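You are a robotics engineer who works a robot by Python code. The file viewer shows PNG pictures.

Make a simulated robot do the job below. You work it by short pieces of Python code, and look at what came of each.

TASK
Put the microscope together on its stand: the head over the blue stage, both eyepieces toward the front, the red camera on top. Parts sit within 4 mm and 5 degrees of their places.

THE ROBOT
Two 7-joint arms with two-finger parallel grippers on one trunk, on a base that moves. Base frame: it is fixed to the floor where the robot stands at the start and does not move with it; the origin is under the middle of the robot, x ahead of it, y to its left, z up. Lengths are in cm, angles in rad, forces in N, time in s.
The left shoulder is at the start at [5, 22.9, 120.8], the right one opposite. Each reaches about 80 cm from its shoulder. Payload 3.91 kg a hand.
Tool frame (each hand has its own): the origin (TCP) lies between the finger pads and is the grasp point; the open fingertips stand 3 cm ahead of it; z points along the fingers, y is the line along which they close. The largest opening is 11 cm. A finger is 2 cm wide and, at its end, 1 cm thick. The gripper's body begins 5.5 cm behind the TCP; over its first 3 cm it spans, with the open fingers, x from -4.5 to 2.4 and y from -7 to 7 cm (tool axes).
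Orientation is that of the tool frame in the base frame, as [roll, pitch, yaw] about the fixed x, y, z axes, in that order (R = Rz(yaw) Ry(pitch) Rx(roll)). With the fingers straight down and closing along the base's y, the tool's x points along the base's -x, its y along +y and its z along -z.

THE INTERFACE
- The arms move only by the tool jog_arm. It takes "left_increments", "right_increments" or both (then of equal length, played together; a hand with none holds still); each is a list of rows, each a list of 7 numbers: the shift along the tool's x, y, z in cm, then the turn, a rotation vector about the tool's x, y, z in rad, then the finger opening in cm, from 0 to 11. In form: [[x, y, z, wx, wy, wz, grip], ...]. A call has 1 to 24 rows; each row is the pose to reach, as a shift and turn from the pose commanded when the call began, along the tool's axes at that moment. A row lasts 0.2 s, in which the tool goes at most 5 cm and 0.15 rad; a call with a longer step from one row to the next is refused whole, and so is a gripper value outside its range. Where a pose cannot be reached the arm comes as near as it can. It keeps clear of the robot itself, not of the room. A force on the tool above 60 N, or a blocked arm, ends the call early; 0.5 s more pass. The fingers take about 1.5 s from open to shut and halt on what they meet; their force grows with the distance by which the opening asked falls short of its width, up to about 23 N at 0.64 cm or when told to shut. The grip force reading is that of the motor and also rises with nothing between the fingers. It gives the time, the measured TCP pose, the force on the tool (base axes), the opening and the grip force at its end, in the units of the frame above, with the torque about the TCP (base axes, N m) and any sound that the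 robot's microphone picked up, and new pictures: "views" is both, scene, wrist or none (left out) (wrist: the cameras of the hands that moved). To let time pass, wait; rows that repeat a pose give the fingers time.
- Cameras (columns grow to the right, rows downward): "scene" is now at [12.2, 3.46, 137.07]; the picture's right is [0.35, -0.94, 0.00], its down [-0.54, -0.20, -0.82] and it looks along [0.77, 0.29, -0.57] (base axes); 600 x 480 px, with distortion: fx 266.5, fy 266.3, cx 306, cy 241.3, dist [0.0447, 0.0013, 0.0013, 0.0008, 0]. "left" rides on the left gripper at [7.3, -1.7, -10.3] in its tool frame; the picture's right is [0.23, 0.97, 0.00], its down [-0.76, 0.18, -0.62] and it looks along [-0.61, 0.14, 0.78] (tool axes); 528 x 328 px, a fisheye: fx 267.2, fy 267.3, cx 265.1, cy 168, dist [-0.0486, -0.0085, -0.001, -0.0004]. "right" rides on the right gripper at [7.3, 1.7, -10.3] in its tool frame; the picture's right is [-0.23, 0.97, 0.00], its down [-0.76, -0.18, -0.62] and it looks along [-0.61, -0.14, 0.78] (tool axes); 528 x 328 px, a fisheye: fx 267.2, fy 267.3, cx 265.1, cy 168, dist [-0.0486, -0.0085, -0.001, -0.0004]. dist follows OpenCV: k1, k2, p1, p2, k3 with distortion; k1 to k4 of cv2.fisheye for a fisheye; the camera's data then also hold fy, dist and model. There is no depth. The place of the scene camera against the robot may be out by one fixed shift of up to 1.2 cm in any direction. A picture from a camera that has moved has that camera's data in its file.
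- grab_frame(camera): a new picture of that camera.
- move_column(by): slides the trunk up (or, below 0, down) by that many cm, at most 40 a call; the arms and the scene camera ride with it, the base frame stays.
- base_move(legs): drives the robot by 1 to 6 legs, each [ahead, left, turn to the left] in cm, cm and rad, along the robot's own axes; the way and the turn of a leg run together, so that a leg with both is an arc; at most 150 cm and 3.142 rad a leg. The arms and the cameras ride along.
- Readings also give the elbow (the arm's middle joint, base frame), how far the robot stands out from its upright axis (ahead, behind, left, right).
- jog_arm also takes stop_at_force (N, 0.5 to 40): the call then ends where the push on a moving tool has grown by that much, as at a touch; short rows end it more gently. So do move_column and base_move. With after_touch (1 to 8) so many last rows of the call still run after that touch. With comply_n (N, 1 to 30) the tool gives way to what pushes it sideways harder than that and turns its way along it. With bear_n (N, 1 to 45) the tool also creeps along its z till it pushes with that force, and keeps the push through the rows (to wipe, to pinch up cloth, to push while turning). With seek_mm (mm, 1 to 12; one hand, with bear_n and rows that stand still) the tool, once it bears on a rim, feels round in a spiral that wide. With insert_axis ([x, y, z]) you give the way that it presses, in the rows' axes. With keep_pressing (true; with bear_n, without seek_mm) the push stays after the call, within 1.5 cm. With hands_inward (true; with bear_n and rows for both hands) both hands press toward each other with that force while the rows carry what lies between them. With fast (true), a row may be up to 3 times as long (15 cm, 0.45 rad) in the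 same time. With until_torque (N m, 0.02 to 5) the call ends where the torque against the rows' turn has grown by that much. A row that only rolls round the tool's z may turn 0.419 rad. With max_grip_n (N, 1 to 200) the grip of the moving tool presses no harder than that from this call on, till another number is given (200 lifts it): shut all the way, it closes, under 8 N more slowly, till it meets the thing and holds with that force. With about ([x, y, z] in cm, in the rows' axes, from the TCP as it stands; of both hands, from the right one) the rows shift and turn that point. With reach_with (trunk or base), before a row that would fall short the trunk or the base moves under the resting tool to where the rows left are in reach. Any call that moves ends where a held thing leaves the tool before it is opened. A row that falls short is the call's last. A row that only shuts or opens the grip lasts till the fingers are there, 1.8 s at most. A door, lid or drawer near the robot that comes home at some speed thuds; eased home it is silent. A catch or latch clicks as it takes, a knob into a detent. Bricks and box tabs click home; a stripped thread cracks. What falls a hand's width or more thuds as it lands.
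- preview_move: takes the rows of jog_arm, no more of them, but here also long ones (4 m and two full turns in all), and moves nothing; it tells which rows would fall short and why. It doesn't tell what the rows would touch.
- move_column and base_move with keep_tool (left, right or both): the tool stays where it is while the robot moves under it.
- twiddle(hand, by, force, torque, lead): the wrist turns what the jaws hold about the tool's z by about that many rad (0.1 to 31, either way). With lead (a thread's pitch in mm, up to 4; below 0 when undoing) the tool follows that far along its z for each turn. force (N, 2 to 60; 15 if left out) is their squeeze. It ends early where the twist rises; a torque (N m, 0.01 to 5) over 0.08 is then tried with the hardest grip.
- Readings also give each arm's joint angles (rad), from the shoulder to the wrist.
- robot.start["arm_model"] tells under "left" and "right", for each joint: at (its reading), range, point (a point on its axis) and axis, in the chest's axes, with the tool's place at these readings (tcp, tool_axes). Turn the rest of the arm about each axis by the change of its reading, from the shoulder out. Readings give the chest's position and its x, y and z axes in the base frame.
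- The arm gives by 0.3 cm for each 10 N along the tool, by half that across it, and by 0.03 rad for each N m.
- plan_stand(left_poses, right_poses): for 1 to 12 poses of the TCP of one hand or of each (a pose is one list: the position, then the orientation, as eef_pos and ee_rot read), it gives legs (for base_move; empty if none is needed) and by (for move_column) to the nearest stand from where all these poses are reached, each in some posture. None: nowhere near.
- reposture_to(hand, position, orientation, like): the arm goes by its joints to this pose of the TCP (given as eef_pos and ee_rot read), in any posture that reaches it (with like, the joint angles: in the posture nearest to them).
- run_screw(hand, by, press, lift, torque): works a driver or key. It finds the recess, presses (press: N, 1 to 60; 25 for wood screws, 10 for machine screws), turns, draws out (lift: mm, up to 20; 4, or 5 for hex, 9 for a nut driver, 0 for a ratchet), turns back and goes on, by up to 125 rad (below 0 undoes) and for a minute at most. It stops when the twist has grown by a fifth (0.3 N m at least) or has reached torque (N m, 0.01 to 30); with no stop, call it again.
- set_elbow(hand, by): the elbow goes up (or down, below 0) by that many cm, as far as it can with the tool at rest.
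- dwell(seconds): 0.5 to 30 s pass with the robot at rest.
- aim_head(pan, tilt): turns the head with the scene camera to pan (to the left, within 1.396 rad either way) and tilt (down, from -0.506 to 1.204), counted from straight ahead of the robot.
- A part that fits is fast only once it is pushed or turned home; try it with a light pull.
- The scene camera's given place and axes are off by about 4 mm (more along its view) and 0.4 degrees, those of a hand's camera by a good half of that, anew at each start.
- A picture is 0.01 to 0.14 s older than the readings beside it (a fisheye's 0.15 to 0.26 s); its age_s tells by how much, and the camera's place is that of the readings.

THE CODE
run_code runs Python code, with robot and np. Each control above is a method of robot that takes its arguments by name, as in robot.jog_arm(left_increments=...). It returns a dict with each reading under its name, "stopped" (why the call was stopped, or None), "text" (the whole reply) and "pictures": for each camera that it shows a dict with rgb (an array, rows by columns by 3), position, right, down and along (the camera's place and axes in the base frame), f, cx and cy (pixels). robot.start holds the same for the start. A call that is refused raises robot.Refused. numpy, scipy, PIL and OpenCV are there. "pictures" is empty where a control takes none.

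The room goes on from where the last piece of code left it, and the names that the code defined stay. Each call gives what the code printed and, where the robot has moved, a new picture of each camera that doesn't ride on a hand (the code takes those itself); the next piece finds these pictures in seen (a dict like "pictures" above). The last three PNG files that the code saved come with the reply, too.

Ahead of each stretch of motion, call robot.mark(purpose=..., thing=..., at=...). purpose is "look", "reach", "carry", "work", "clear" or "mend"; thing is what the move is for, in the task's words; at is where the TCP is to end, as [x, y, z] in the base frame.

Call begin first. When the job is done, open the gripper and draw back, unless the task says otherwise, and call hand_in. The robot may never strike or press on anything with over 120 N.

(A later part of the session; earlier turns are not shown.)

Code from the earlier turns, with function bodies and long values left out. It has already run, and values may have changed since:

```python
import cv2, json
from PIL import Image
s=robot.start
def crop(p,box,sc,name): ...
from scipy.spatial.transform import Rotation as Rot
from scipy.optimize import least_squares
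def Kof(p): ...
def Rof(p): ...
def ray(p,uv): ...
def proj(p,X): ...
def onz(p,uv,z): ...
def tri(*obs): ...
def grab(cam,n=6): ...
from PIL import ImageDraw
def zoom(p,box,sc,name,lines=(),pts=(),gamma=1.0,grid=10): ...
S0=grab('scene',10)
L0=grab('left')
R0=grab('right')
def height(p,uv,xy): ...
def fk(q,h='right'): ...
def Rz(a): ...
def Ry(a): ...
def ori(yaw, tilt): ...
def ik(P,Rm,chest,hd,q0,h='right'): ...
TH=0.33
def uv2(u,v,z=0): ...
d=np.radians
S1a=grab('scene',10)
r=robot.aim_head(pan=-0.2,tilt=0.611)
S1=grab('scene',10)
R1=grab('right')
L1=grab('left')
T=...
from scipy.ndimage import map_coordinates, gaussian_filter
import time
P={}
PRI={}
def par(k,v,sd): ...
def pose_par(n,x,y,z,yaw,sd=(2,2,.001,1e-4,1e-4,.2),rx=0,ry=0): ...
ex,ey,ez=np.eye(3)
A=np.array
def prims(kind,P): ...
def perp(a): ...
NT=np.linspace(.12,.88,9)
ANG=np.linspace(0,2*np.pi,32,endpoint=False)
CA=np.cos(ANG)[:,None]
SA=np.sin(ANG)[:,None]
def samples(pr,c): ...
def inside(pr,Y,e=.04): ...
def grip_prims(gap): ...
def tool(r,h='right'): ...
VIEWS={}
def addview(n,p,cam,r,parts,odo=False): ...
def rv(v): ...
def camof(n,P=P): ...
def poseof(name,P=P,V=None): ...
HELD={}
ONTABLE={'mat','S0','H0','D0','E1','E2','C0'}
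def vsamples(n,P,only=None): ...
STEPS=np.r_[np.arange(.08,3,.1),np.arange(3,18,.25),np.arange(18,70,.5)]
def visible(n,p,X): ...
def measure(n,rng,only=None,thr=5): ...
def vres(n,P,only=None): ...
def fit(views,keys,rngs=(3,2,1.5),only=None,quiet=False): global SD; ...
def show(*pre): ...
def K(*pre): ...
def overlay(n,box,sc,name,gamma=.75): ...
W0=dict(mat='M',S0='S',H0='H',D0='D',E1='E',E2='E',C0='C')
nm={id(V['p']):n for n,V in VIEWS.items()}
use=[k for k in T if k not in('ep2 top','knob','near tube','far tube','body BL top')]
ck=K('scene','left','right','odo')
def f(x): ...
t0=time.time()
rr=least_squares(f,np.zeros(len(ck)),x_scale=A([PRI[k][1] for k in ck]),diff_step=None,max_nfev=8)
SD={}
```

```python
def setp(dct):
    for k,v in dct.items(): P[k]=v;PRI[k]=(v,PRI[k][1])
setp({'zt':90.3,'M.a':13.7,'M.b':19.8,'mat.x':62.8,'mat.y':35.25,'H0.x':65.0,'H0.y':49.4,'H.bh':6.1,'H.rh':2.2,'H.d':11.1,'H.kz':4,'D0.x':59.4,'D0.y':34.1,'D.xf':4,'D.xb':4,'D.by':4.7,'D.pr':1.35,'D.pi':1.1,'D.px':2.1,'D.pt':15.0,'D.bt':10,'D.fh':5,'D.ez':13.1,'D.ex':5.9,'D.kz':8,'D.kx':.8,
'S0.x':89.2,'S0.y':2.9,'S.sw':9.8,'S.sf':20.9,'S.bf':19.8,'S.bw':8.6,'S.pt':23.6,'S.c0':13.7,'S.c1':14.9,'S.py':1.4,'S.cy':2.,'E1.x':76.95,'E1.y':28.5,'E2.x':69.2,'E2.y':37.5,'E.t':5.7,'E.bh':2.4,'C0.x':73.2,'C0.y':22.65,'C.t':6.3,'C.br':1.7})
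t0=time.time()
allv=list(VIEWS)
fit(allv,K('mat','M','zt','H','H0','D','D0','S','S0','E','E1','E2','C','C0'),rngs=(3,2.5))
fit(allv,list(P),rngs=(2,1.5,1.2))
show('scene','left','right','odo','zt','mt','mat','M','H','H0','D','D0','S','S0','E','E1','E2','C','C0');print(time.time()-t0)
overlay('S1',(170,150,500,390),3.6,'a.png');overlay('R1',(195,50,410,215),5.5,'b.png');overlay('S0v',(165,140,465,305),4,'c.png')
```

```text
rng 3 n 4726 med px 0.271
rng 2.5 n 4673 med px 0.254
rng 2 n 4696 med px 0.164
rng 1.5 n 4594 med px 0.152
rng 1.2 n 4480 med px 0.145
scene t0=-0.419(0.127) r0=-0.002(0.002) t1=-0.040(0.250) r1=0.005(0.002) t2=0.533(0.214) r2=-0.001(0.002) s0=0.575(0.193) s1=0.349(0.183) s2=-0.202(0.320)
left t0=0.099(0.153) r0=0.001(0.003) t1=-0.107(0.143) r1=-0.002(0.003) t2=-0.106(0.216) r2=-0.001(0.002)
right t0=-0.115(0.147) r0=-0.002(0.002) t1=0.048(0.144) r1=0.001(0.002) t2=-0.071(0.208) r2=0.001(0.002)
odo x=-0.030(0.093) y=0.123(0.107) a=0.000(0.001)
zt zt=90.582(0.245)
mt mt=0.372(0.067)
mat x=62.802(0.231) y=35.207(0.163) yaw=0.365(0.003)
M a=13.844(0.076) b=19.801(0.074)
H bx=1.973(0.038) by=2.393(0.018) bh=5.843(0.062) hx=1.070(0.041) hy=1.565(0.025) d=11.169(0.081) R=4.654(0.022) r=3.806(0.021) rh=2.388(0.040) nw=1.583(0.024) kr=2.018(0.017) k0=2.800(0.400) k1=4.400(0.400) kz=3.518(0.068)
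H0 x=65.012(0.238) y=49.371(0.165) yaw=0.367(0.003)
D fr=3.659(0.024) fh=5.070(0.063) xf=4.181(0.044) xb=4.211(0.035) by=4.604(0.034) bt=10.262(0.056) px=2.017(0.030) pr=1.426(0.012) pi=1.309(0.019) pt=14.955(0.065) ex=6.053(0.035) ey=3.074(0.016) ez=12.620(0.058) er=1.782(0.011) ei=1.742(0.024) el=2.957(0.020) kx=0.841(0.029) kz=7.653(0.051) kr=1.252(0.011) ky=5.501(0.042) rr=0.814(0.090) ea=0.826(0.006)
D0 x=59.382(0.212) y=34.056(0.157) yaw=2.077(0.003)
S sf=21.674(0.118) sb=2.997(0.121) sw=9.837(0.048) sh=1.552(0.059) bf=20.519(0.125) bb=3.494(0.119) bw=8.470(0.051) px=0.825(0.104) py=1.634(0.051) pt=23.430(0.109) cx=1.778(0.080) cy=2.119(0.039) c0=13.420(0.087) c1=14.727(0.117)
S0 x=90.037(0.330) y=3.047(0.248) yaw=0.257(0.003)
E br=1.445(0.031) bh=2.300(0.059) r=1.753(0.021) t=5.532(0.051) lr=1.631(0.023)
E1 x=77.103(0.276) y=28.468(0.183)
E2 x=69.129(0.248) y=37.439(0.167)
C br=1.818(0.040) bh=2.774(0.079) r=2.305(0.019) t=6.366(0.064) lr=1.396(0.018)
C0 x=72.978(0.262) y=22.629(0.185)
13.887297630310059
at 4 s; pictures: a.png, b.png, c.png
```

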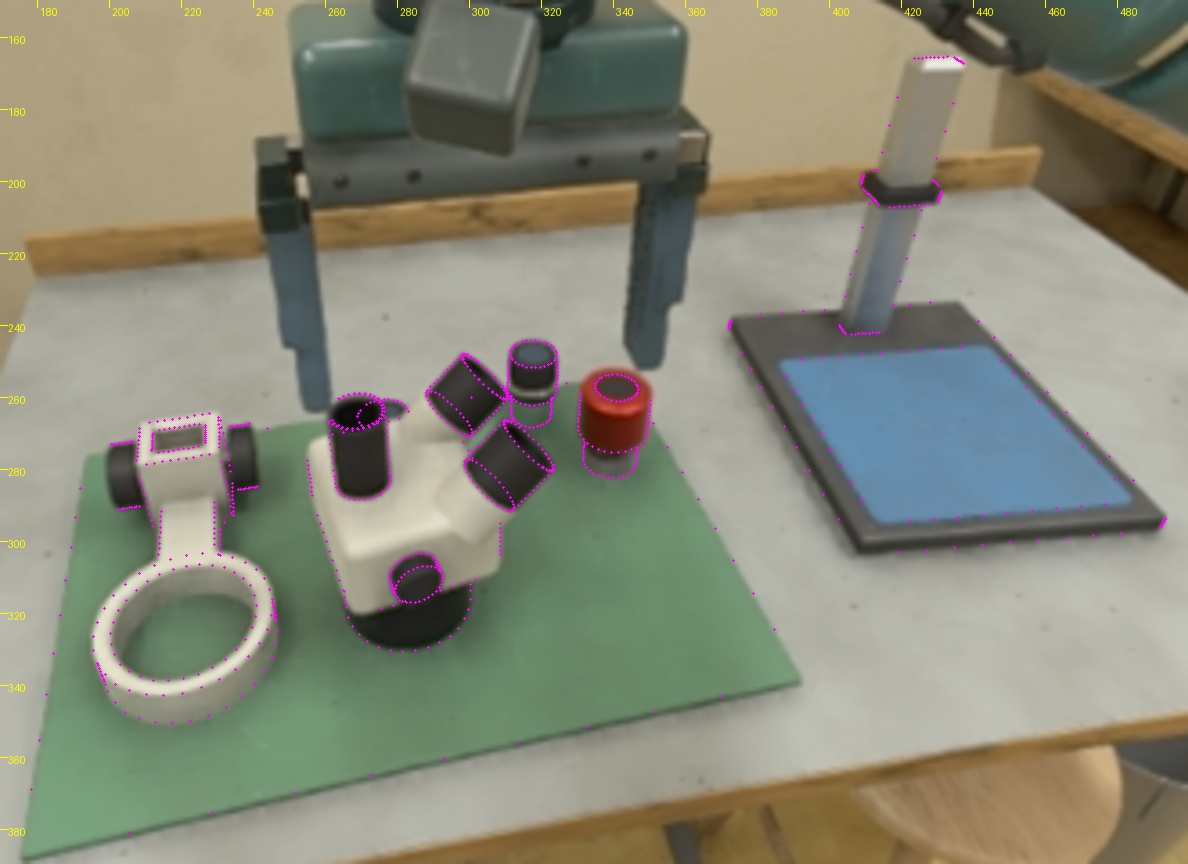

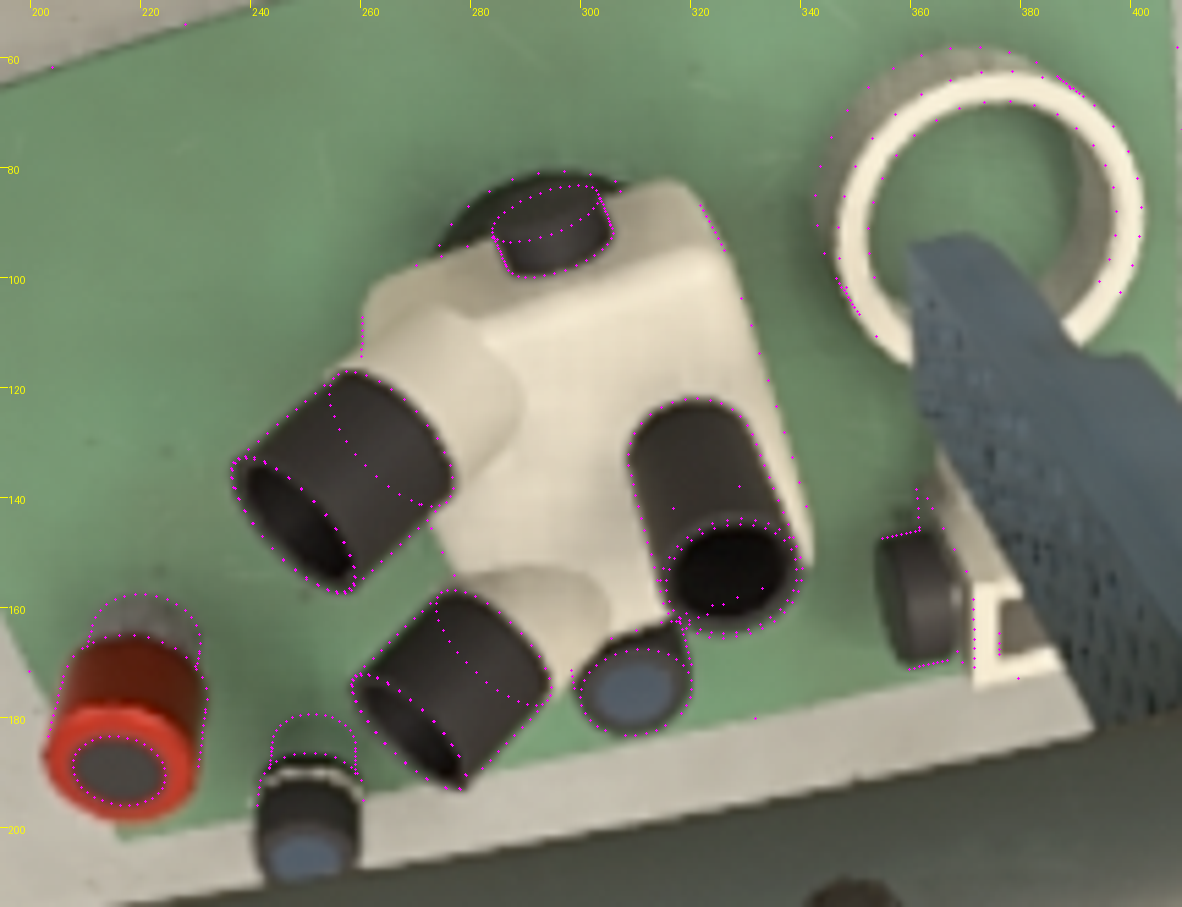

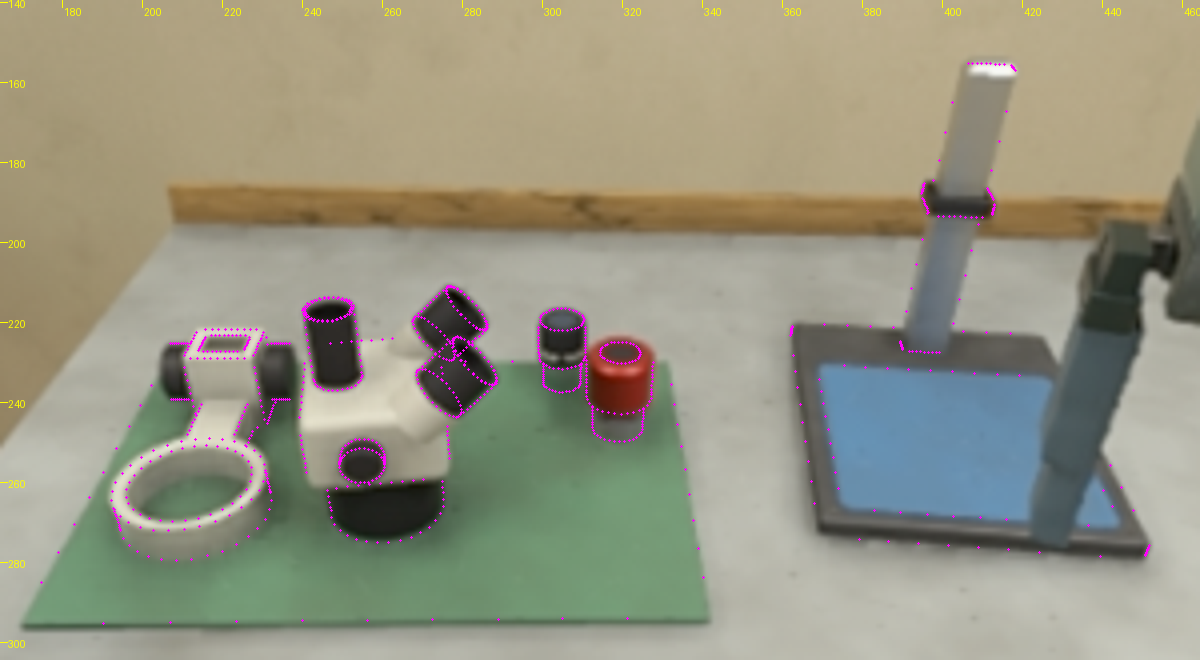

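```python
for k,v,sd in(('D.ei',1.5,.03),('D.pi',1.13,.03),('E.lr',1.15,.03),('S.px',1.0,.08),('S.py',1.5,.08)): par(k,v,sd)
from scipy.spatial.transform import Slerp
from scipy.ndimage import gaussian_filter1d
last=r
def cur(): return tool(last)[:2]
def path(wps,v=3.5,w=.125,blend=.0,nmin=3,start=None,ease=True):
    p0,R0_=start or cur(); ps=[p0]+[A(a[0],float) for a in wps];Rs=Rot.from_matrix([R0_]+[a[1] for a in wps])
    cs=np.r_[0,np.cumsum([max(np.linalg.norm(ps[i+1]-ps[i])/(wps[i][2] if len(wps[i])>2 else v),(Rs[i].inv()*Rs[i+1]).magnitude()/w,1e-3) for i in range(len(wps))])]
    N=600;tt=np.linspace(0,cs[-1],N);Pp=np.stack([np.interp(tt,cs,A(ps)[:,i]) for i in range(3)],1);Q=Slerp(cs,Rs)(np.clip(tt,0,cs[-1])).as_quat()
    for i in range(1,N):
        if Q[i]@Q[i-1]<0:Q[i]*=-1
    Z=np.c_[Pp,Q]
    if blend:
        Z=np.r_[2*Z[0]-Z[:0:-1],Z,2*Z[-1]-Z[-2::-1]];Z=gaussian_filter1d(Z,blend*N/cs[-1],axis=0)[N-1:2*N-1]
    n=max(nmin,int(np.ceil(cs[-1]+(1.2 if ease else 0))));st=np.ones(n)
    if ease and n>2: st[0]=.5;st[-1]=.35
    k=np.cumsum(st)/st.sum()*(N-1);Z=np.stack([np.interp(k,np.arange(N),Z[:,i]) for i in range(7)],1)
    return [(z[:3],Rot.from_quat(z[3:]).as_matrix()) for z in Z]
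def rows(poses,grip,start=None):
    p0,R0_=start or cur();g=np.broadcast_to(grip,(len(poses),))
    return [[float(x) for x in np.r_[R0_.T@(p-p0),Rot.from_matrix(R0_.T@R).as_rotvec(),gi]] for (p,R),gi in zip(poses,g)]
def brief(r):
    print({k.replace('right_',''):v for k,v in r.items() if k.startswith('right') or k in('time','stopped','chest position')})
    ex_=[l for l in r['text'].split('\n') if not l.startswith(('left_','right_','time','trunk','robot x','stands','chest','head pan'))]
    if ex_: print(ex_)
def go(poses,grip,start=None,**kw):
    global last
    last=robot.jog_arm(right_increments=rows(poses,grip,start),**kw);brief(last)
    p,R=cur();print('  err',p-poses[-1][0],Rot.from_matrix(R@poses[-1][1].T).as_rotvec());return last
def prev(poses,grip=6): print(robot.preview_move(right_increments=rows(poses,grip))['text'])
def hand_pts(gap):
    o=[]
    def bx(lo,hi):
        g=np.stack(np.meshgrid(*[np.linspace(a,b,max(2,int((b-a)/.5)+1)) for a,b in zip(lo,hi)]),-1).reshape(-1,3);o.append(g[(np.isclose(g,lo)|np.isclose(g,hi)).any(1)])
    wy=max(6.2,gap/2+1.5);bx([-4.5,-wy,-8.5],[2.4,wy,-5.5]);bx([-4.5,-6.2,-12],[2.8,6.2,-8.5]);bx([-4,-4,-22],[4,4,-12]);bx([5.3,-.5,-14.5],[10.5,4,-9])
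    body=np.vstack(o);o=[]
    for sg in(1,-1):
        for t,z0,z1 in((1,0,3),(1.6,-5.5,.7)):
            y=sorted([sg*gap/2,sg*(gap/2+t)]);bx([-1,y[0],z0],[1,y[1],z1])
    return body,np.vstack(o)
def sdist(pr,Y):
    D=np.full(len(Y),99.)
    for q in pr:
        if q[0]=='box' and q[4]:
            e=np.maximum(q[1]+q[3]-Y,Y-q[2]+q[3]);D=np.minimum(D,np.linalg.norm(np.maximum(e,0),axis=1)+np.minimum(e.max(1),0)-q[3])
        if q[0]=='cyl':
            w=Y-q[1];h=w@q[2];e=np.c_[np.linalg.norm(w-h[:,None]*q[2],axis=1)-q[3],np.maximum(-h,h-q[4])];D=np.minimum(D,np.linalg.norm(np.maximum(e,0),axis=1)+np.minimum(e.max(1),0))
    return D
def clear(poses,gap,parts):
    b,f=hand_pts(gap);o={}
    for name,kind in parts.items():
        if kind=='M':continue
        t,R=poseof(name);pr=prims(kind,P);o[name]=[round(float(min(sdist(pr,(X@Rm.T+p-t)@R).min() for p,Rm in poses)),2) for X in(b,f)]
    o['mat']=round(float(min((np.r_[b,f]@Rm.T+p)[:,2].min() for p,Rm in poses)-P['zt']-P['mt']),2);print('clearance body,fingers',o)
tH,RH=poseof('H0');TILT=d(35);Rg=ori(P['H0.yaw'],TILT);pg=tH+RH@[-5.5,0,3.45]
clear([(pg+[0,0,h],Rg) for h in(0,3,6,9)],6.5,W0)
p0,R0c=cur();y0=TH+np.pi;pre=pg+RH@[-1,0,9]
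wps=[]
for t in np.linspace(0,1,9)[1:]:
    p=p0+(pre-p0)*A([1-(1-t)**1.5,1-(1-t)**1.7,t**2.2]);wps.append((p,Rz(P['H0.yaw'])@Ry(-TILT*t)@Rz((y0-P['H0.yaw'])*(1-t))@np.diag([1,-1,-1.])))
ps=path(wps,w=.143,blend=.5);print(len(ps));clear(ps,8,W0);prev(ps)
tS,RS=poseof('S0');Rp=ori(P['S0.yaw'],TILT)
prev(ps[3::4]+[(pg,Rg),(pg+[0,0,24],Rg),(tS+RS@[-5.5,0,28.5],Rp),(tS+RS@[-5.5,0,18],Rp)])
```

```text
clearance body,fingers {'S0': [34.2, 35.85], 'H0': [2.99, 1.12], 'D0': [1.37, 2.72], 'E1': [19.22, 18.89], 'E2': [8.29, 6.91], 'C0': [20.06, 20.77], 'mat': 0.42}
24
clearance body,fingers {'S0': [36.44, 32.0], 'H0': [11.99, 5.26], 'D0': [2.73, 2.58], 'E1': [23.33, 19.38], 'E2': [15.07, 8.48], 'C0': [23.27, 21.04], 'mat': 9.42}
every row is in reach
right hand would fall short: row 9, 10 (row 9: joint 7 at its end (1 is at the shoulder); short by 23.3 cm and 2.758 rad; another posture of the arm reaches the last pose; with reach_with the robot looks for a place from which the rows are in reach)
at 4 s; pictures: scene
```

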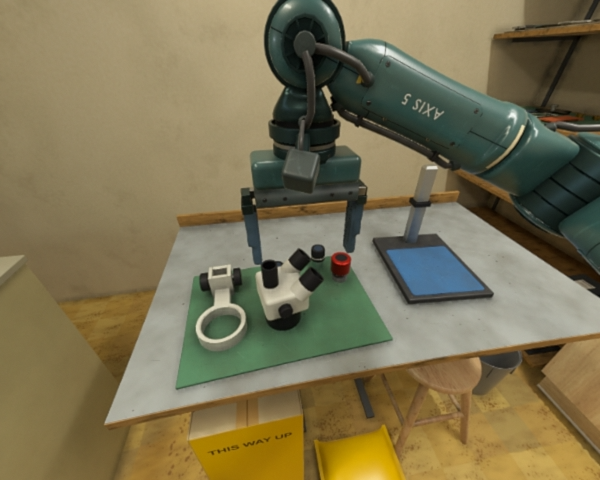

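```python
def rows(poses,grip,start=None):
    p0,R0_=start or cur();g=np.broadcast_to(grip,(len(poses),));o=[];pv=np.zeros(3)
    for (p,R),gi in zip(poses,g):
        w=Rot.from_matrix(R0_.T@R).as_rotvec();n=np.linalg.norm(w)
        if n>1e-6:
            w2=w*(1-2*np.pi/n)
            if np.linalg.norm(w2-pv)<np.linalg.norm(w-pv): w=w2
        pv=w;o.append([float(x) for x in np.r_[R0_.T@(p-p0),w,gi]])
    return o
prev(ps[3::4]+[(pg,Rg),(pg+[0,0,24],Rg),(tS+RS@[-5.5,0,28.5],Rp),(tS+RS@[-5.5,0,18],Rp)])
def mark(purpose,thing,at): robot.mark(purpose=purpose,thing=thing,at=[round(float(x),1) for x in at])
mark('reach','holder of the microscope head',pg)
go(ps,np.linspace(11,6.5,len(ps)))
def snap(tag,parts,cams=('right','scene')):
    for c in cams: addview(c[0].upper()+tag,grab(c,6),c,last,parts)
snap('2',W0)
overlay('R2',(0,0,528,328),2.4,'a.png')
```

```text
every row is in reach
{'stopped': None, 'time': 9.4, 'eef_pos': [58.93, 47.1, 103.32], 'ee_rot': [-3.141, -0.607, 0.368], 'contact_force': [-0.7, -0.1, -0.2], 'ft_torque': [-0.01, 0.01, 0.0], 'finger_gap': 6.4, 'grasp_force': 0.1, 'joint angles': [1.676, -0.01, -1.766, 1.36, -2.04, 1.285, 1.456], 'elbow': [50.03, 13.66, 123.59], "right joints allow a turn about the tool's z of": [1.92, -4.538], 'chest position': [9.44, 21.38, 120.85]}
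["right joints allow a turn about the tool's z of: [1.92, -4.538]"]
  err [-0.014  0.059 -0.083] [-0.001  0.004  0.002]
at 9 s; pictures: scene, a.png
```

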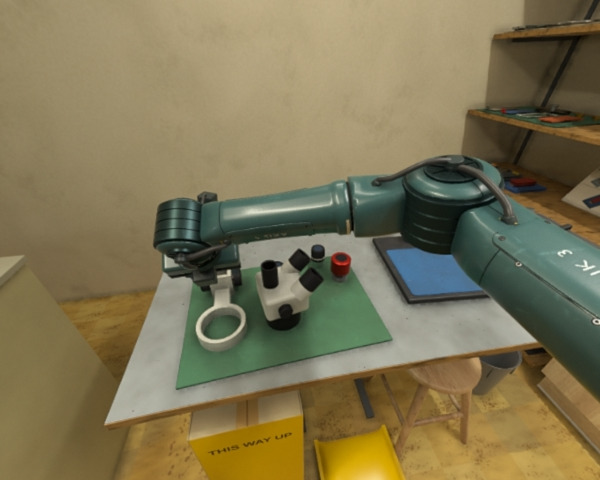

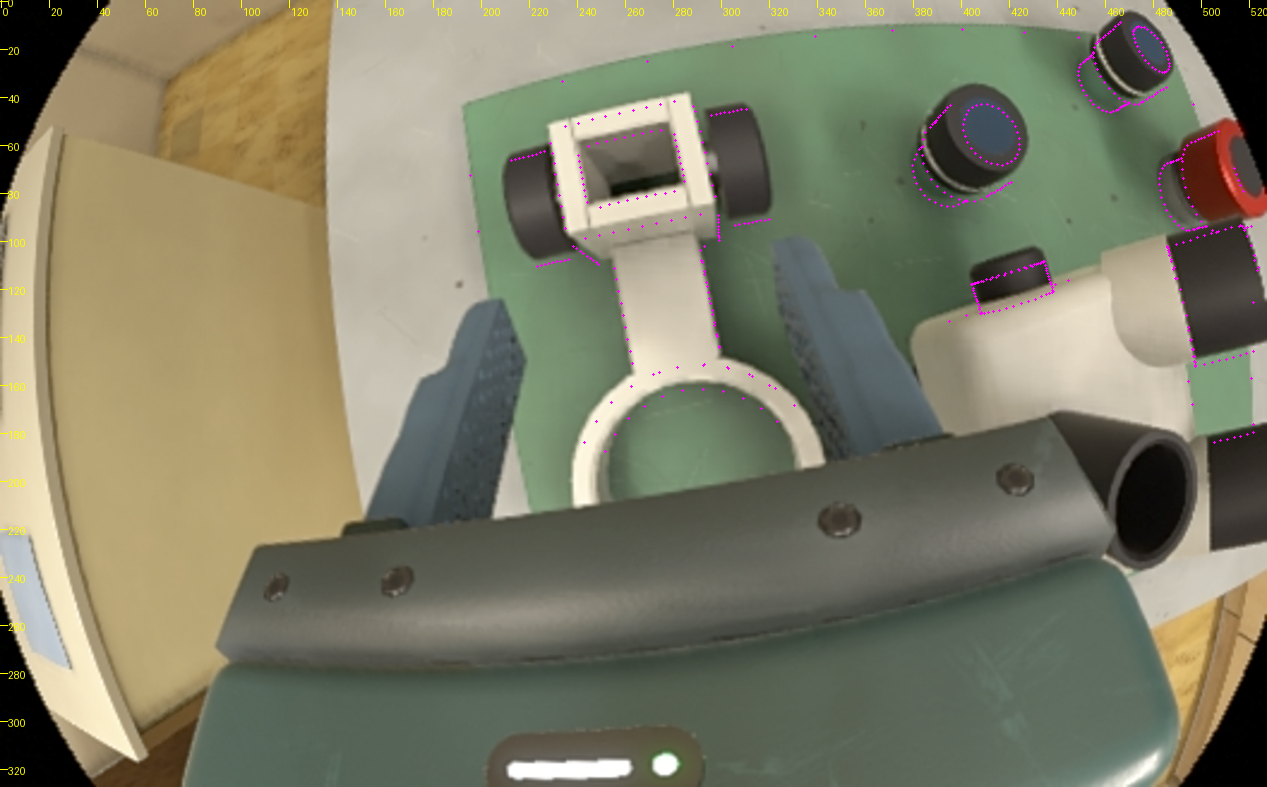

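```python
def dropview(n):
    VIEWS.pop(n)
    for k in K('v'+n): P.pop(k);PRI.pop(k)
dropview('S2')
def grip_prims(gap):
    o=[('box',A([-4.5,-6.3,-8.5]),A([2.5,6.3,-5.4]),0,True,''),('box',A([-4.5,-6.3,-13]),A([3,6.3,-8.5]),0,True,''),('cyl',A([0,0,-23.]),ez,4.5,11,'',0,True)]
    for sg in(1,-1):
        for t,z0,z1 in((1.1,0,3.1),(1.8,-5.5,.8)):
            y=sorted([sg*(gap/2),sg*(gap/2+t)]);o.append(('box',A([-1.15,y[0],z0]),A([1.15,y[1],z1]),0,True,''))
    return o
def prealign(n,rngs=(7,5,3,2),only=None):
    ks=K('v'+n);sv={k:PRI[k] for k in ks}
    for k in ks: PRI[k]=(0,.4 if '.t' in k else .008)
    fit([n],ks,rngs,only=only,quiet=True);show('v'+n);PRI.update(sv)
P['vR2.t0']=-.35;P['vR2.t1']=-.12
prealign('R2',(4,3,2))
fit(list(VIEWS),list(P),rngs=(2,1.5,1.2))
show('scene','right','odo','zt','mt','H','H0','D','D0','S','S0','E','E1','E2','C','C0','vR2','vR1')
overlay('R2',(180,0,528,240),3.6,'a.png');zoom(VIEWS['R2']['p'],(200,25,340,125),8,'b.png')
```

```text
vR2 t0=-0.158(0.022) r0=-0.003(0.001) t1=-0.030(0.031) r1=0.004(0.001) t2=0.013(0.014) r2=-0.003(0.001)
rng 2 n 5495 med px 0.164
rng 1.5 n 5405 med px 0.157
rng 1.2 n 5295 med px 0.151
scene t0=-0.453(0.126) r0=-0.002(0.001) t1=-0.037(0.249) r1=0.005(0.002) t2=0.562(0.212) r2=-0.002(0.002) s0=0.636(0.155) s1=0.383(0.141) s2=-0.222(0.318)
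right t0=-0.077(0.046) r0=-0.001(0.001) t1=0.160(0.079) r1=0.001(0.001) t2=0.020(0.175) r2=0.001(0.002)
odo x=-0.058(0.084) y=0.085(0.092) a=0.000(0.001)
zt zt=90.448(0.206)
mt mt=0.335(0.064)
H bx=1.953(0.015) by=2.378(0.011) bh=5.870(0.038) hx=1.093(0.019) hy=1.541(0.015) d=11.148(0.033) R=4.678(0.014) r=3.816(0.015) rh=2.399(0.034) nw=1.587(0.013) kr=2.036(0.011) k0=2.800(0.400) k1=4.400(0.400) kz=3.557(0.041)
H0 x=65.161(0.076) y=49.447(0.053) yaw=0.366(0.002)
D fr=3.663(0.021) fh=5.088(0.059) xf=4.190(0.042) xb=4.223(0.032) by=4.579(0.018) bt=10.317(0.044) px=2.025(0.028) pr=1.444(0.009) pi=1.184(0.015) pt=14.908(0.046) ex=6.036(0.031) ey=3.091(0.011) ez=12.730(0.040) er=1.778(0.009) ei=1.527(0.019) el=2.979(0.015) kx=0.830(0.027) kz=7.690(0.041) kr=1.250(0.009) ky=5.575(0.024) rr=0.782(0.080) ea=0.808(0.005)
D0 x=59.542(0.067) y=34.111(0.045) yaw=2.074(0.002)
S sf=21.751(0.099) sb=2.955(0.118) sw=9.857(0.038) sh=1.591(0.056) bf=20.613(0.106) bb=3.575(0.117) bw=8.508(0.042) px=0.979(0.064) py=1.569(0.039) pt=23.489(0.086) cx=1.777(0.079) cy=2.125(0.038) c0=13.452(0.075) c1=14.763(0.106)
S0 x=90.300(0.173) y=3.030(0.108) yaw=0.257(0.003)
E br=1.456(0.021) bh=2.300(0.042) r=1.795(0.011) t=5.545(0.040) lr=1.124(0.015)
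E1 x=77.374(0.095) y=28.505(0.059)
E2 x=69.354(0.080) y=37.513(0.049)
C br=1.870(0.022) bh=2.742(0.057) r=2.329(0.015) t=6.333(0.043) lr=1.401(0.018)
C0 x=73.271(0.091) y=22.644(0.059)
vR2 t0=-0.006(0.040) r0=-0.000(0.001) t1=-0.003(0.040) r1=0.000(0.001) t2=0.007(0.035) r2=-0.000(0.001)
vR1 t0=-0.012(0.037) r0=0.000(0.001) t1=-0.005(0.037) r1=0.000(0.001) t2=0.011(0.034) r2=0.001(0.001)
at 9 s; pictures: a.png, b.png
```

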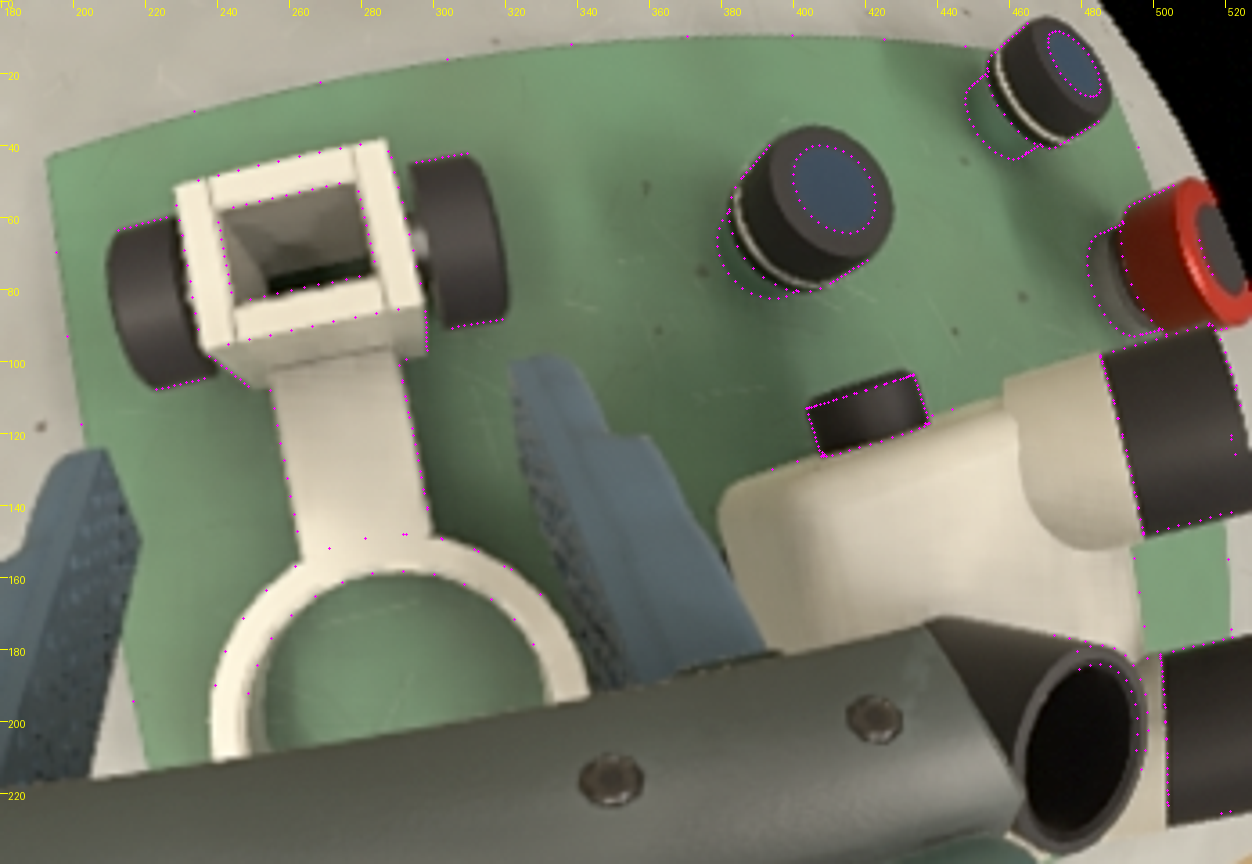

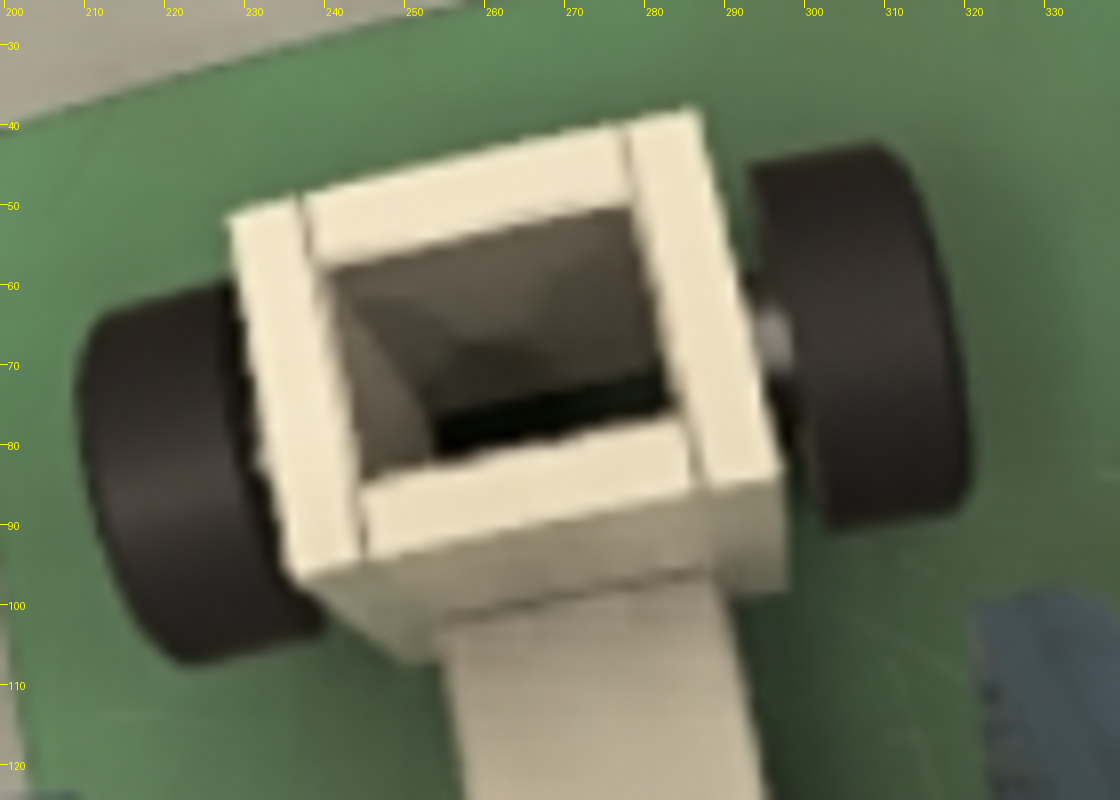

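```python
tH,RH=poseof('H0');Rg=ori(P['H0.yaw'],TILT);pg=tH+RH@[-5.45,0,3.4]
ps=path([(pg+[0,0,3],Rg),(pg,Rg,1.6)],v=2.5,blend=.5);clear(ps,5.5,W0)
mark('reach','holder of the microscope head',pg)
go(ps+[ps[-1]],list(np.linspace(6.2,5,len(ps)))+[0])
snap('3',W0,('right',));overlay('R3',(0,0,528,328),2.4,'a.png')
```

```text
clearance body,fingers {'S0': [34.29, 36.45], 'H0': [2.93, 0.89], 'D0': [1.4, 3.25], 'E1': [19.26, 19.41], 'E2': [8.26, 7.36], 'C0': [20.15, 21.36], 'mat': 0.37}
{'stopped': None, 'time': 11.4, 'eef_pos': [60.08, 47.51, 94.24], 'ee_rot': [3.137, -0.616, 0.371], 'contact_force': [-1.5, 0.4, 0.6], 'ft_torque': [0.01, -0.04, -0.04], 'finger_gap': 3.19, 'grasp_force': 22.4, 'joint angles': [1.511, -0.058, -1.868, 1.241, -2.178, 1.157, 1.496], 'elbow': [49.78, 14.92, 118.34], "right joints allow a turn about the tool's z of": [1.92, -4.538], 'chest position': [9.42, 21.38, 120.85]}
["right joints allow a turn about the tool's z of: [1.92, -4.538]"]
  err [0.008 0.012 0.057] [-0.002 -0.006  0.003]
at 11 s; pictures: scene, a.png
```

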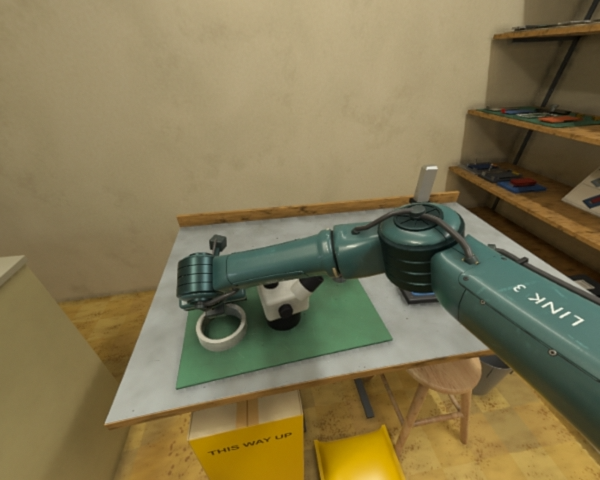

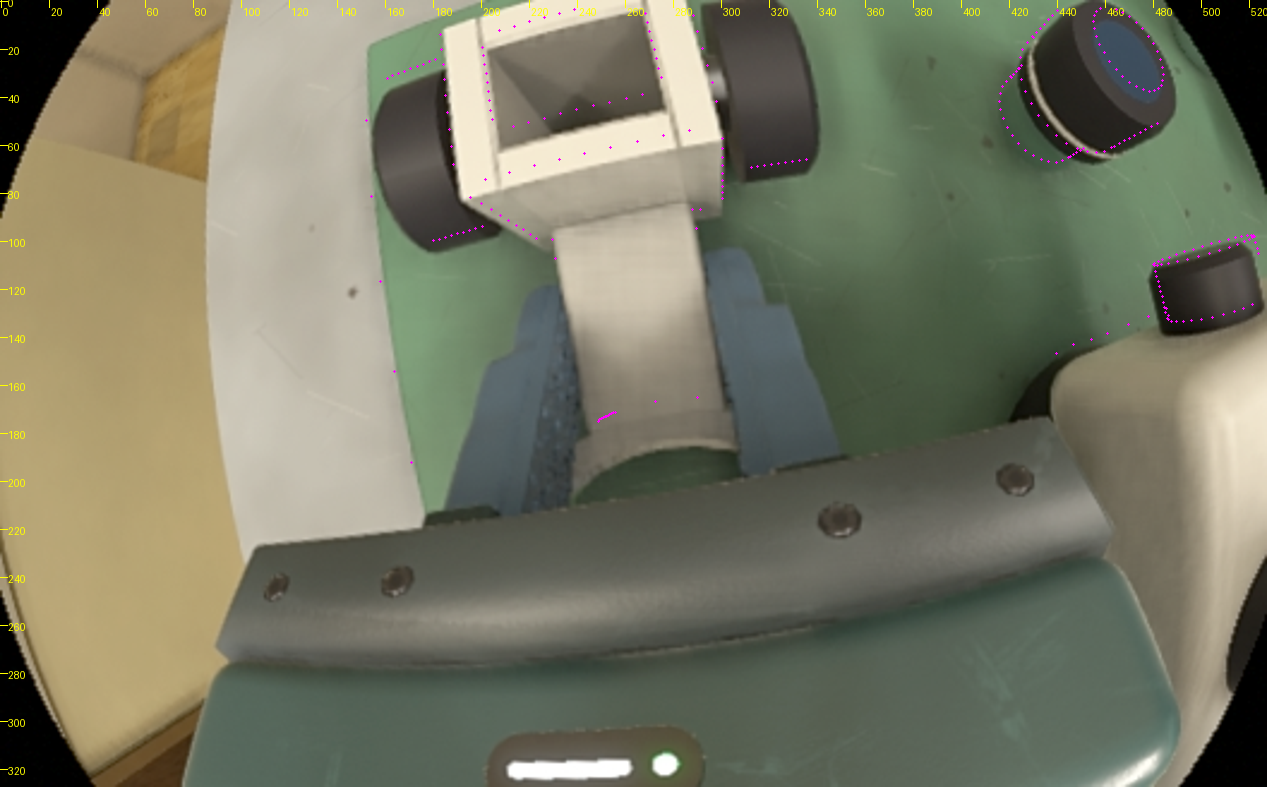

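```python
for n,V in VIEWS.items():
    if V['cam']=='right':
        tp,tR,_=V['tools']['right'];print(n,tR.T@(V['p']['position']-tp),Rot.from_matrix(tR.T@V['R']).as_rotvec().round(4).tolist(),V['p']['age_s'])
pose_par('H1',P['H0.x'],P['H0.y'],0,P['H0.yaw'],sd=(.1,.1,.001,1e-4,1e-4,.02));ONTABLE.add('H1')
VIEWS['R3']['parts'].pop('H0');VIEWS['R3']['parts']['H1']='H'
P['vR3.t0']=.2;P['vR3.t1']=.08
prealign('R3',(4,3,2))
fit(list(VIEWS),list(P),rngs=(2,1.5,1.2))
show('scene','right','odo','zt','mt','H','H0','H1','D0','S','S0','vR3','vR2','vR1')
overlay('R3',(140,0,528,240),3.2,'a.png')
```

```text
R0 [  7.383   1.662 -10.334] [-0.4799, -0.6026, 1.7214] 0.191
R1 [  7.445   1.778 -10.309] [-0.476, -0.6011, 1.7242] 0.169
R2 [  7.454   1.724 -10.42 ] [-0.4771, -0.6002, 1.7242] 0.165
R3 [  7.121   1.67  -10.475] [-0.4797, -0.6036, 1.724] 0.191
vR3 t0=0.201(0.021) r0=0.001(0.002) t1=0.015(0.026) r1=-0.002(0.002) t2=0.226(0.013) r2=0.004(0.001)
rng 2 n 5750 med px 0.17
rng 1.5 n 5702 med px 0.165
rng 1.2 n 5585 med px 0.157
scene t0=-0.461(0.126) r0=-0.002(0.001) t1=-0.043(0.248) r1=0.005(0.002) t2=0.561(0.211) r2=-0.002(0.002) s0=0.509(0.150) s1=0.395(0.139) s2=-0.210(0.314)
right t0=-0.096(0.042) r0=-0.002(0.001) t1=0.055(0.067) r1=0.001(0.001) t2=-0.007(0.156) r2=0.001(0.002)
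odo x=-0.089(0.081) y=0.012(0.086) a=0.000(0.001)
zt zt=90.304(0.174)
mt mt=0.332(0.064)
H bx=1.908(0.013) by=2.378(0.009) bh=5.864(0.035) hx=1.130(0.009) hy=1.534(0.009) d=11.163(0.027) R=4.691(0.012) r=3.828(0.014) rh=2.408(0.033) nw=1.590(0.011) kr=2.052(0.009) k0=2.800(0.400) k1=4.400(0.400) kz=3.585(0.038)
H0 x=65.127(0.059) y=49.474(0.042) yaw=0.365(0.002)
H1 x=65.132(0.057) y=49.437(0.044) yaw=0.362(0.003)
D0 x=59.498(0.055) y=34.098(0.040) yaw=2.075(0.002)
S sf=21.824(0.094) sb=2.941(0.118) sw=9.889(0.034) sh=1.592(0.055) bf=20.682(0.102) bb=3.611(0.117) bw=8.530(0.040) px=0.981(0.064) py=1.573(0.039) pt=23.542(0.080) cx=1.778(0.079) cy=2.133(0.038) c0=13.476(0.072) c1=14.788(0.104)
S0 x=90.351(0.156) y=2.919(0.095) yaw=0.256(0.003)
vR3 t0=0.101(0.030) r0=0.000(0.001) t1=0.008(0.032) r1=-0.001(0.001) t2=0.073(0.032) r2=0.001(0.001)
vR2 t0=-0.098(0.030) r0=-0.000(0.001) t1=-0.010(0.032) r1=0.002(0.001) t2=-0.067(0.027) r2=-0.001(0.001)
vR1 t0=-0.010(0.037) r0=0.000(0.001) t1=-0.005(0.037) r1=0.000(0.001) t2=0.013(0.033) r2=0.001(0.001)
at 11 s; pictures: a.png
```

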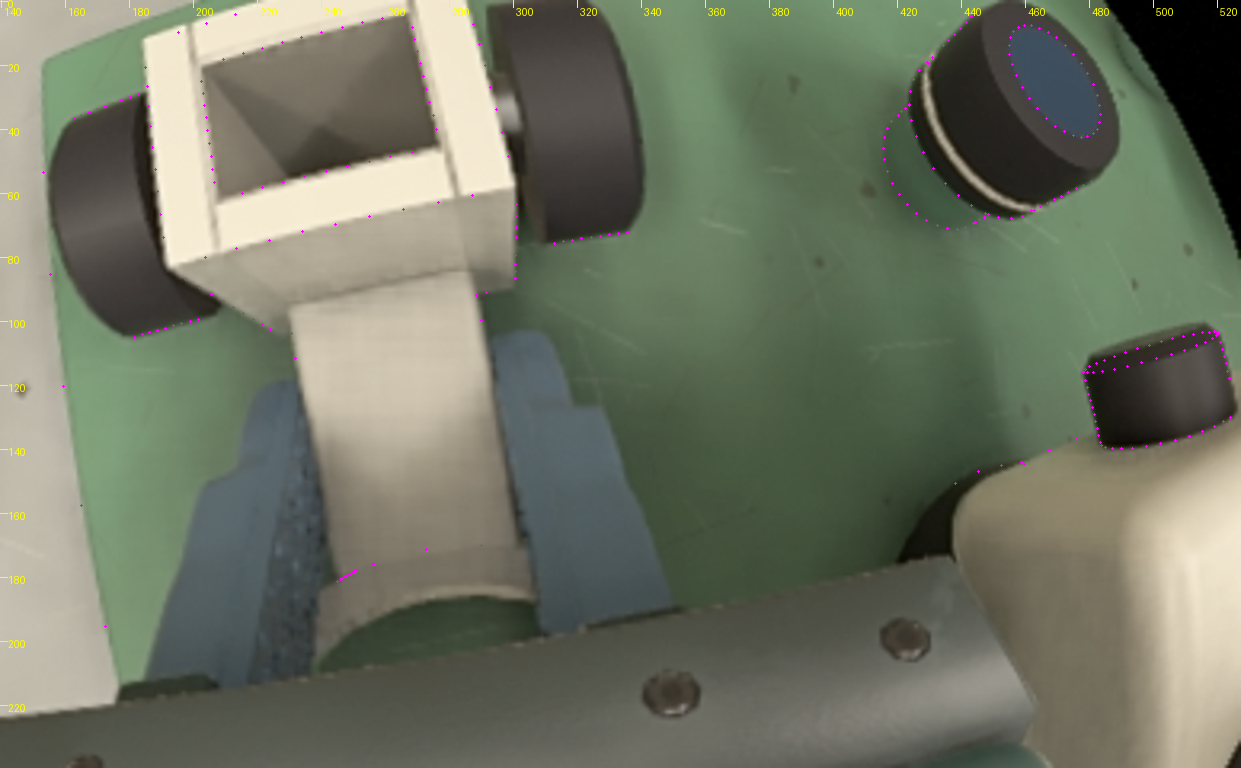

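```python
MR=rv([-.4782,-.6019,1.7235]);MT=A([7.32,1.7,-10.33])
def fuse(n):
    V=VIEWS[n]
    if V['cam']=='right' and not V.get('fused'):
        tp,tR,g=V['tools']['right'];R=Rot.from_matrix([tR@MR,V['R']]).mean().as_matrix();tR=R@MR.T
        p=dict(V['p']);p['position']=.75*(tp+tR@MT)+.25*p['position'];p['right'],p['down'],p['along']=R.T
        V.update(p=p,R=R,fused=True);V['tools']['right']=(p['position']-tR@MT,tR,g)
    for i in range(3): PRI[f'v{n}.t{i}']=(0,.05 if V['cam']=='right' else .1);PRI[f'v{n}.r{i}']=(0,.002)
for n in VIEWS: fuse(n)
def arm_mask(n,r):
    V=VIEWS[n];_,_,pts=fk(r['right_joint angles']);pts=pts@A(r['chest axes'])+r['chest position'];p=camof(n);V['mask']=[]
    sp=np.random.default_rng(0).normal(size=(150,3));sp/=np.linalg.norm(sp,axis=1)[:,None]
    for a,b,ra,rb in((pts[3],pts[5],7.5,5.5),(pts[3],(pts[1]+pts[3])/2,7.5,7),(pts[5],pts[6],5.5,5)):
        X=np.r_[a+ra*sp,b+rb*sp];w=X-p['position'];X=X[w@p['along']/np.linalg.norm(w,axis=1)>.35]
        if len(X)>3: V['mask'].append(cv2.convexHull(proj(p,X).astype(np.float32)))
def snap(tag,parts,cams=('right','scene')):
    for c in cams:
        n=c[0].upper()+tag;addview(n,grab(c,6),c,last,parts);fuse(n)
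        if c=='scene': arm_mask(n,last)
fit(list(VIEWS),list(P),rngs=(3,2,1.5,1.2))
show('scene','right','odo','zt','mt','H','H0','H1','D0','S','S0','vR3','vR2','vR1')
def hold(name,frm,view,sd=(.15,.15,.15,.02,.03,.02)):
    t,R=poseof(frm);tp,tR,_=VIEWS[view]['tools']['right'];tp=tp+[P[f'v{view}.t{i}'] for i in range(3)]
    HELD[name]=(tR.T@R,tR.T@(t-tp));pose_par(name,0,0,0,0,sd=sd)
def rel(name):
    t,R=poseof(name,P,dict(tools={'right':(np.zeros(3),np.eye(3),0)},cam=None));return t,R
def toolfor(name,t,R):
    tr,Rr=rel(name);Rt=R@Rr.T;return A(t)-Rt@tr,Rt
hold('Hh','H1','R3');print(rel('Hh'))
def cloud(kind):
    pr=prims(kind,P);g=np.mgrid[-17:8:.35,-7:7:.35,-.1:16:.35].reshape(3,-1).T;return g[np.abs(sdist(pr,g))<.18]
def clearheld(poses,name,kind,parts):
    tr,Rr=rel(name);X=cloud(kind)@Rr.T+tr;o={}
    for nm_,kd in parts.items():
        if kd=='M' or nm_ in HELD:continue
        t,R=poseof(nm_);pr=prims(kd,P);o[nm_]=round(float(min(sdist(pr,(X@Rm.T+p-t)@R).min() for p,Rm in poses)),2)
    print('held clearance',o)
W1={k:v for k,v in W0.items() if k!='H0'}
tH,RH=poseof('H1');tS,RS=poseof('S0');ztop=tS[2]+P['S.pt']
a=toolfor('Hh',tH+[0,0,19]+RH@[0,.6,0],RH);b=toolfor('Hh',tS+RS@[-1,20,P['S.pt']+2],RS);c=toolfor('Hh',tS+RS@[1.0,8.5,P['S.pt']+2],RS)
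ps=path([a,b,c],v=3.8,blend=1.0);print(len(ps),c[0]);clear(ps,3.2,W1);clearheld(ps,'Hh','H',W1);prev(ps,0)
```

```text
rng 3 n 5755 med px 0.187
rng 2 n 5731 med px 0.171
rng 1.5 n 5651 med px 0.16
rng 1.2 n 5542 med px 0.152
scene t0=-0.391(0.188) r0=-0.002(0.002) t1=-0.058(0.255) r1=0.005(0.002) t2=0.583(0.263) r2=-0.002(0.002) s0=0.523(0.217) s1=0.435(0.198) s2=-0.193(0.318)
right t0=-0.084(0.047) r0=-0.001(0.001) t1=0.078(0.069) r1=0.001(0.001) t2=-0.085(0.161) r2=0.001(0.002)
odo x=-0.024(0.092) y=0.010(0.098) a=0.000(0.001)
zt zt=90.354(0.180)
mt mt=0.326(0.066)
H bx=1.905(0.012) by=2.376(0.009) bh=5.878(0.036) hx=1.129(0.009) hy=1.534(0.009) d=11.142(0.029) R=4.689(0.013) r=3.831(0.014) rh=2.407(0.034) nw=1.591(0.011) kr=2.051(0.009) k0=2.800(0.400) k1=4.400(0.400) kz=3.602(0.039)
H0 x=65.166(0.063) y=49.460(0.049) yaw=0.365(0.002)
H1 x=65.203(0.061) y=49.443(0.050) yaw=0.361(0.004)
D0 x=59.558(0.058) y=34.102(0.045) yaw=2.075(0.002)
S sf=21.799(0.098) sb=2.947(0.121) sw=9.880(0.038) sh=1.600(0.056) bf=20.657(0.106) bb=3.594(0.118) bw=8.524(0.042) px=0.980(0.064) py=1.572(0.039) pt=23.536(0.083) cx=1.779(0.079) cy=2.131(0.038) c0=13.480(0.074) c1=14.791(0.106)
S0 x=90.372(0.169) y=2.946(0.107) yaw=0.256(0.003)
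vR3 t0=-0.010(0.038) r0=-0.000(0.002) t1=-0.010(0.040) r1=0.000(0.002) t2=0.053(0.038) r2=-0.000(0.002)
vR2 t0=-0.005(0.038) r0=-0.000(0.001) t1=0.003(0.040) r1=0.000(0.001) t2=-0.016(0.033) r2=-0.000(0.001)
vR1 t0=-0.012(0.046) r0=0.000(0.001) t1=-0.006(0.046) r1=0.001(0.001) t2=-0.017(0.040) r2=0.001(0.001)
(array([2.45 , 0.029, 6.155]), array([[ 0.817,  0.007,  0.577],
       [ 0.007, -1.   ,  0.004],
       [ 0.577,  0.001, -0.817]]))
19 [ 83.812  10.019 119.504]
clearance body,fingers {'S0': [12.21, 5.73], 'D0': [1.64, 4.47], 'E1': [19.88, 18.08], 'E2': [9.46, 8.49], 'C0': [20.7, 17.76], 'mat': 2.34}
held clearance {'S0': 4.39, 'D0': 3.5, 'E1': 17.0, 'E2': 6.34, 'C0': 16.82}
every row is in reach
at 11 s; pictures: scene
```

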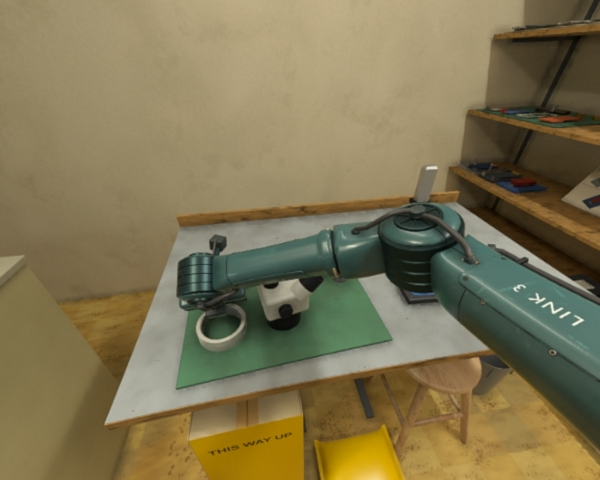

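```python
mark('carry','holder of the microscope head',toolfor('Hh',tS+RS@[0,0,P['S.c1']],RS)[0])
go(ps,0)
W1h=dict(W1,Hh='H')
snap('4',W1h);overlay('R4',(0,0,528,328),2.4,'a.png');overlay('S4',(350,110,510,310),5,'b.png');zoom(VIEWS['R4']['p'],(320,0,460,110),8,'c.png')
```

```text
{'stopped': None, 'time': 16.4, 'eef_pos': [83.63, 9.85, 119.31], 'ee_rot': [3.14, -0.61, 0.258], 'contact_force': [0.4, -0.1, -5.3], 'ft_torque': [0.0, 0.13, -0.02], 'finger_gap': 3.19, 'grasp_force': 23.1, 'joint angles': [1.845, 0.766, -1.573, 1.129, -1.735, 1.274, 0.457], 'elbow': [49.67, -10.0, 127.38], "right joints allow a turn about the tool's z of": [2.443, -3.316], 'chest position': [9.52, 21.34, 120.82]}
["right joints allow a turn about the tool's z of: [2.443, -3.316]"]
  err [-0.182 -0.169 -0.194] [ 0.001  0.005 -0.006]
at 16 s; pictures: scene, a.png, b.png, c.png
```

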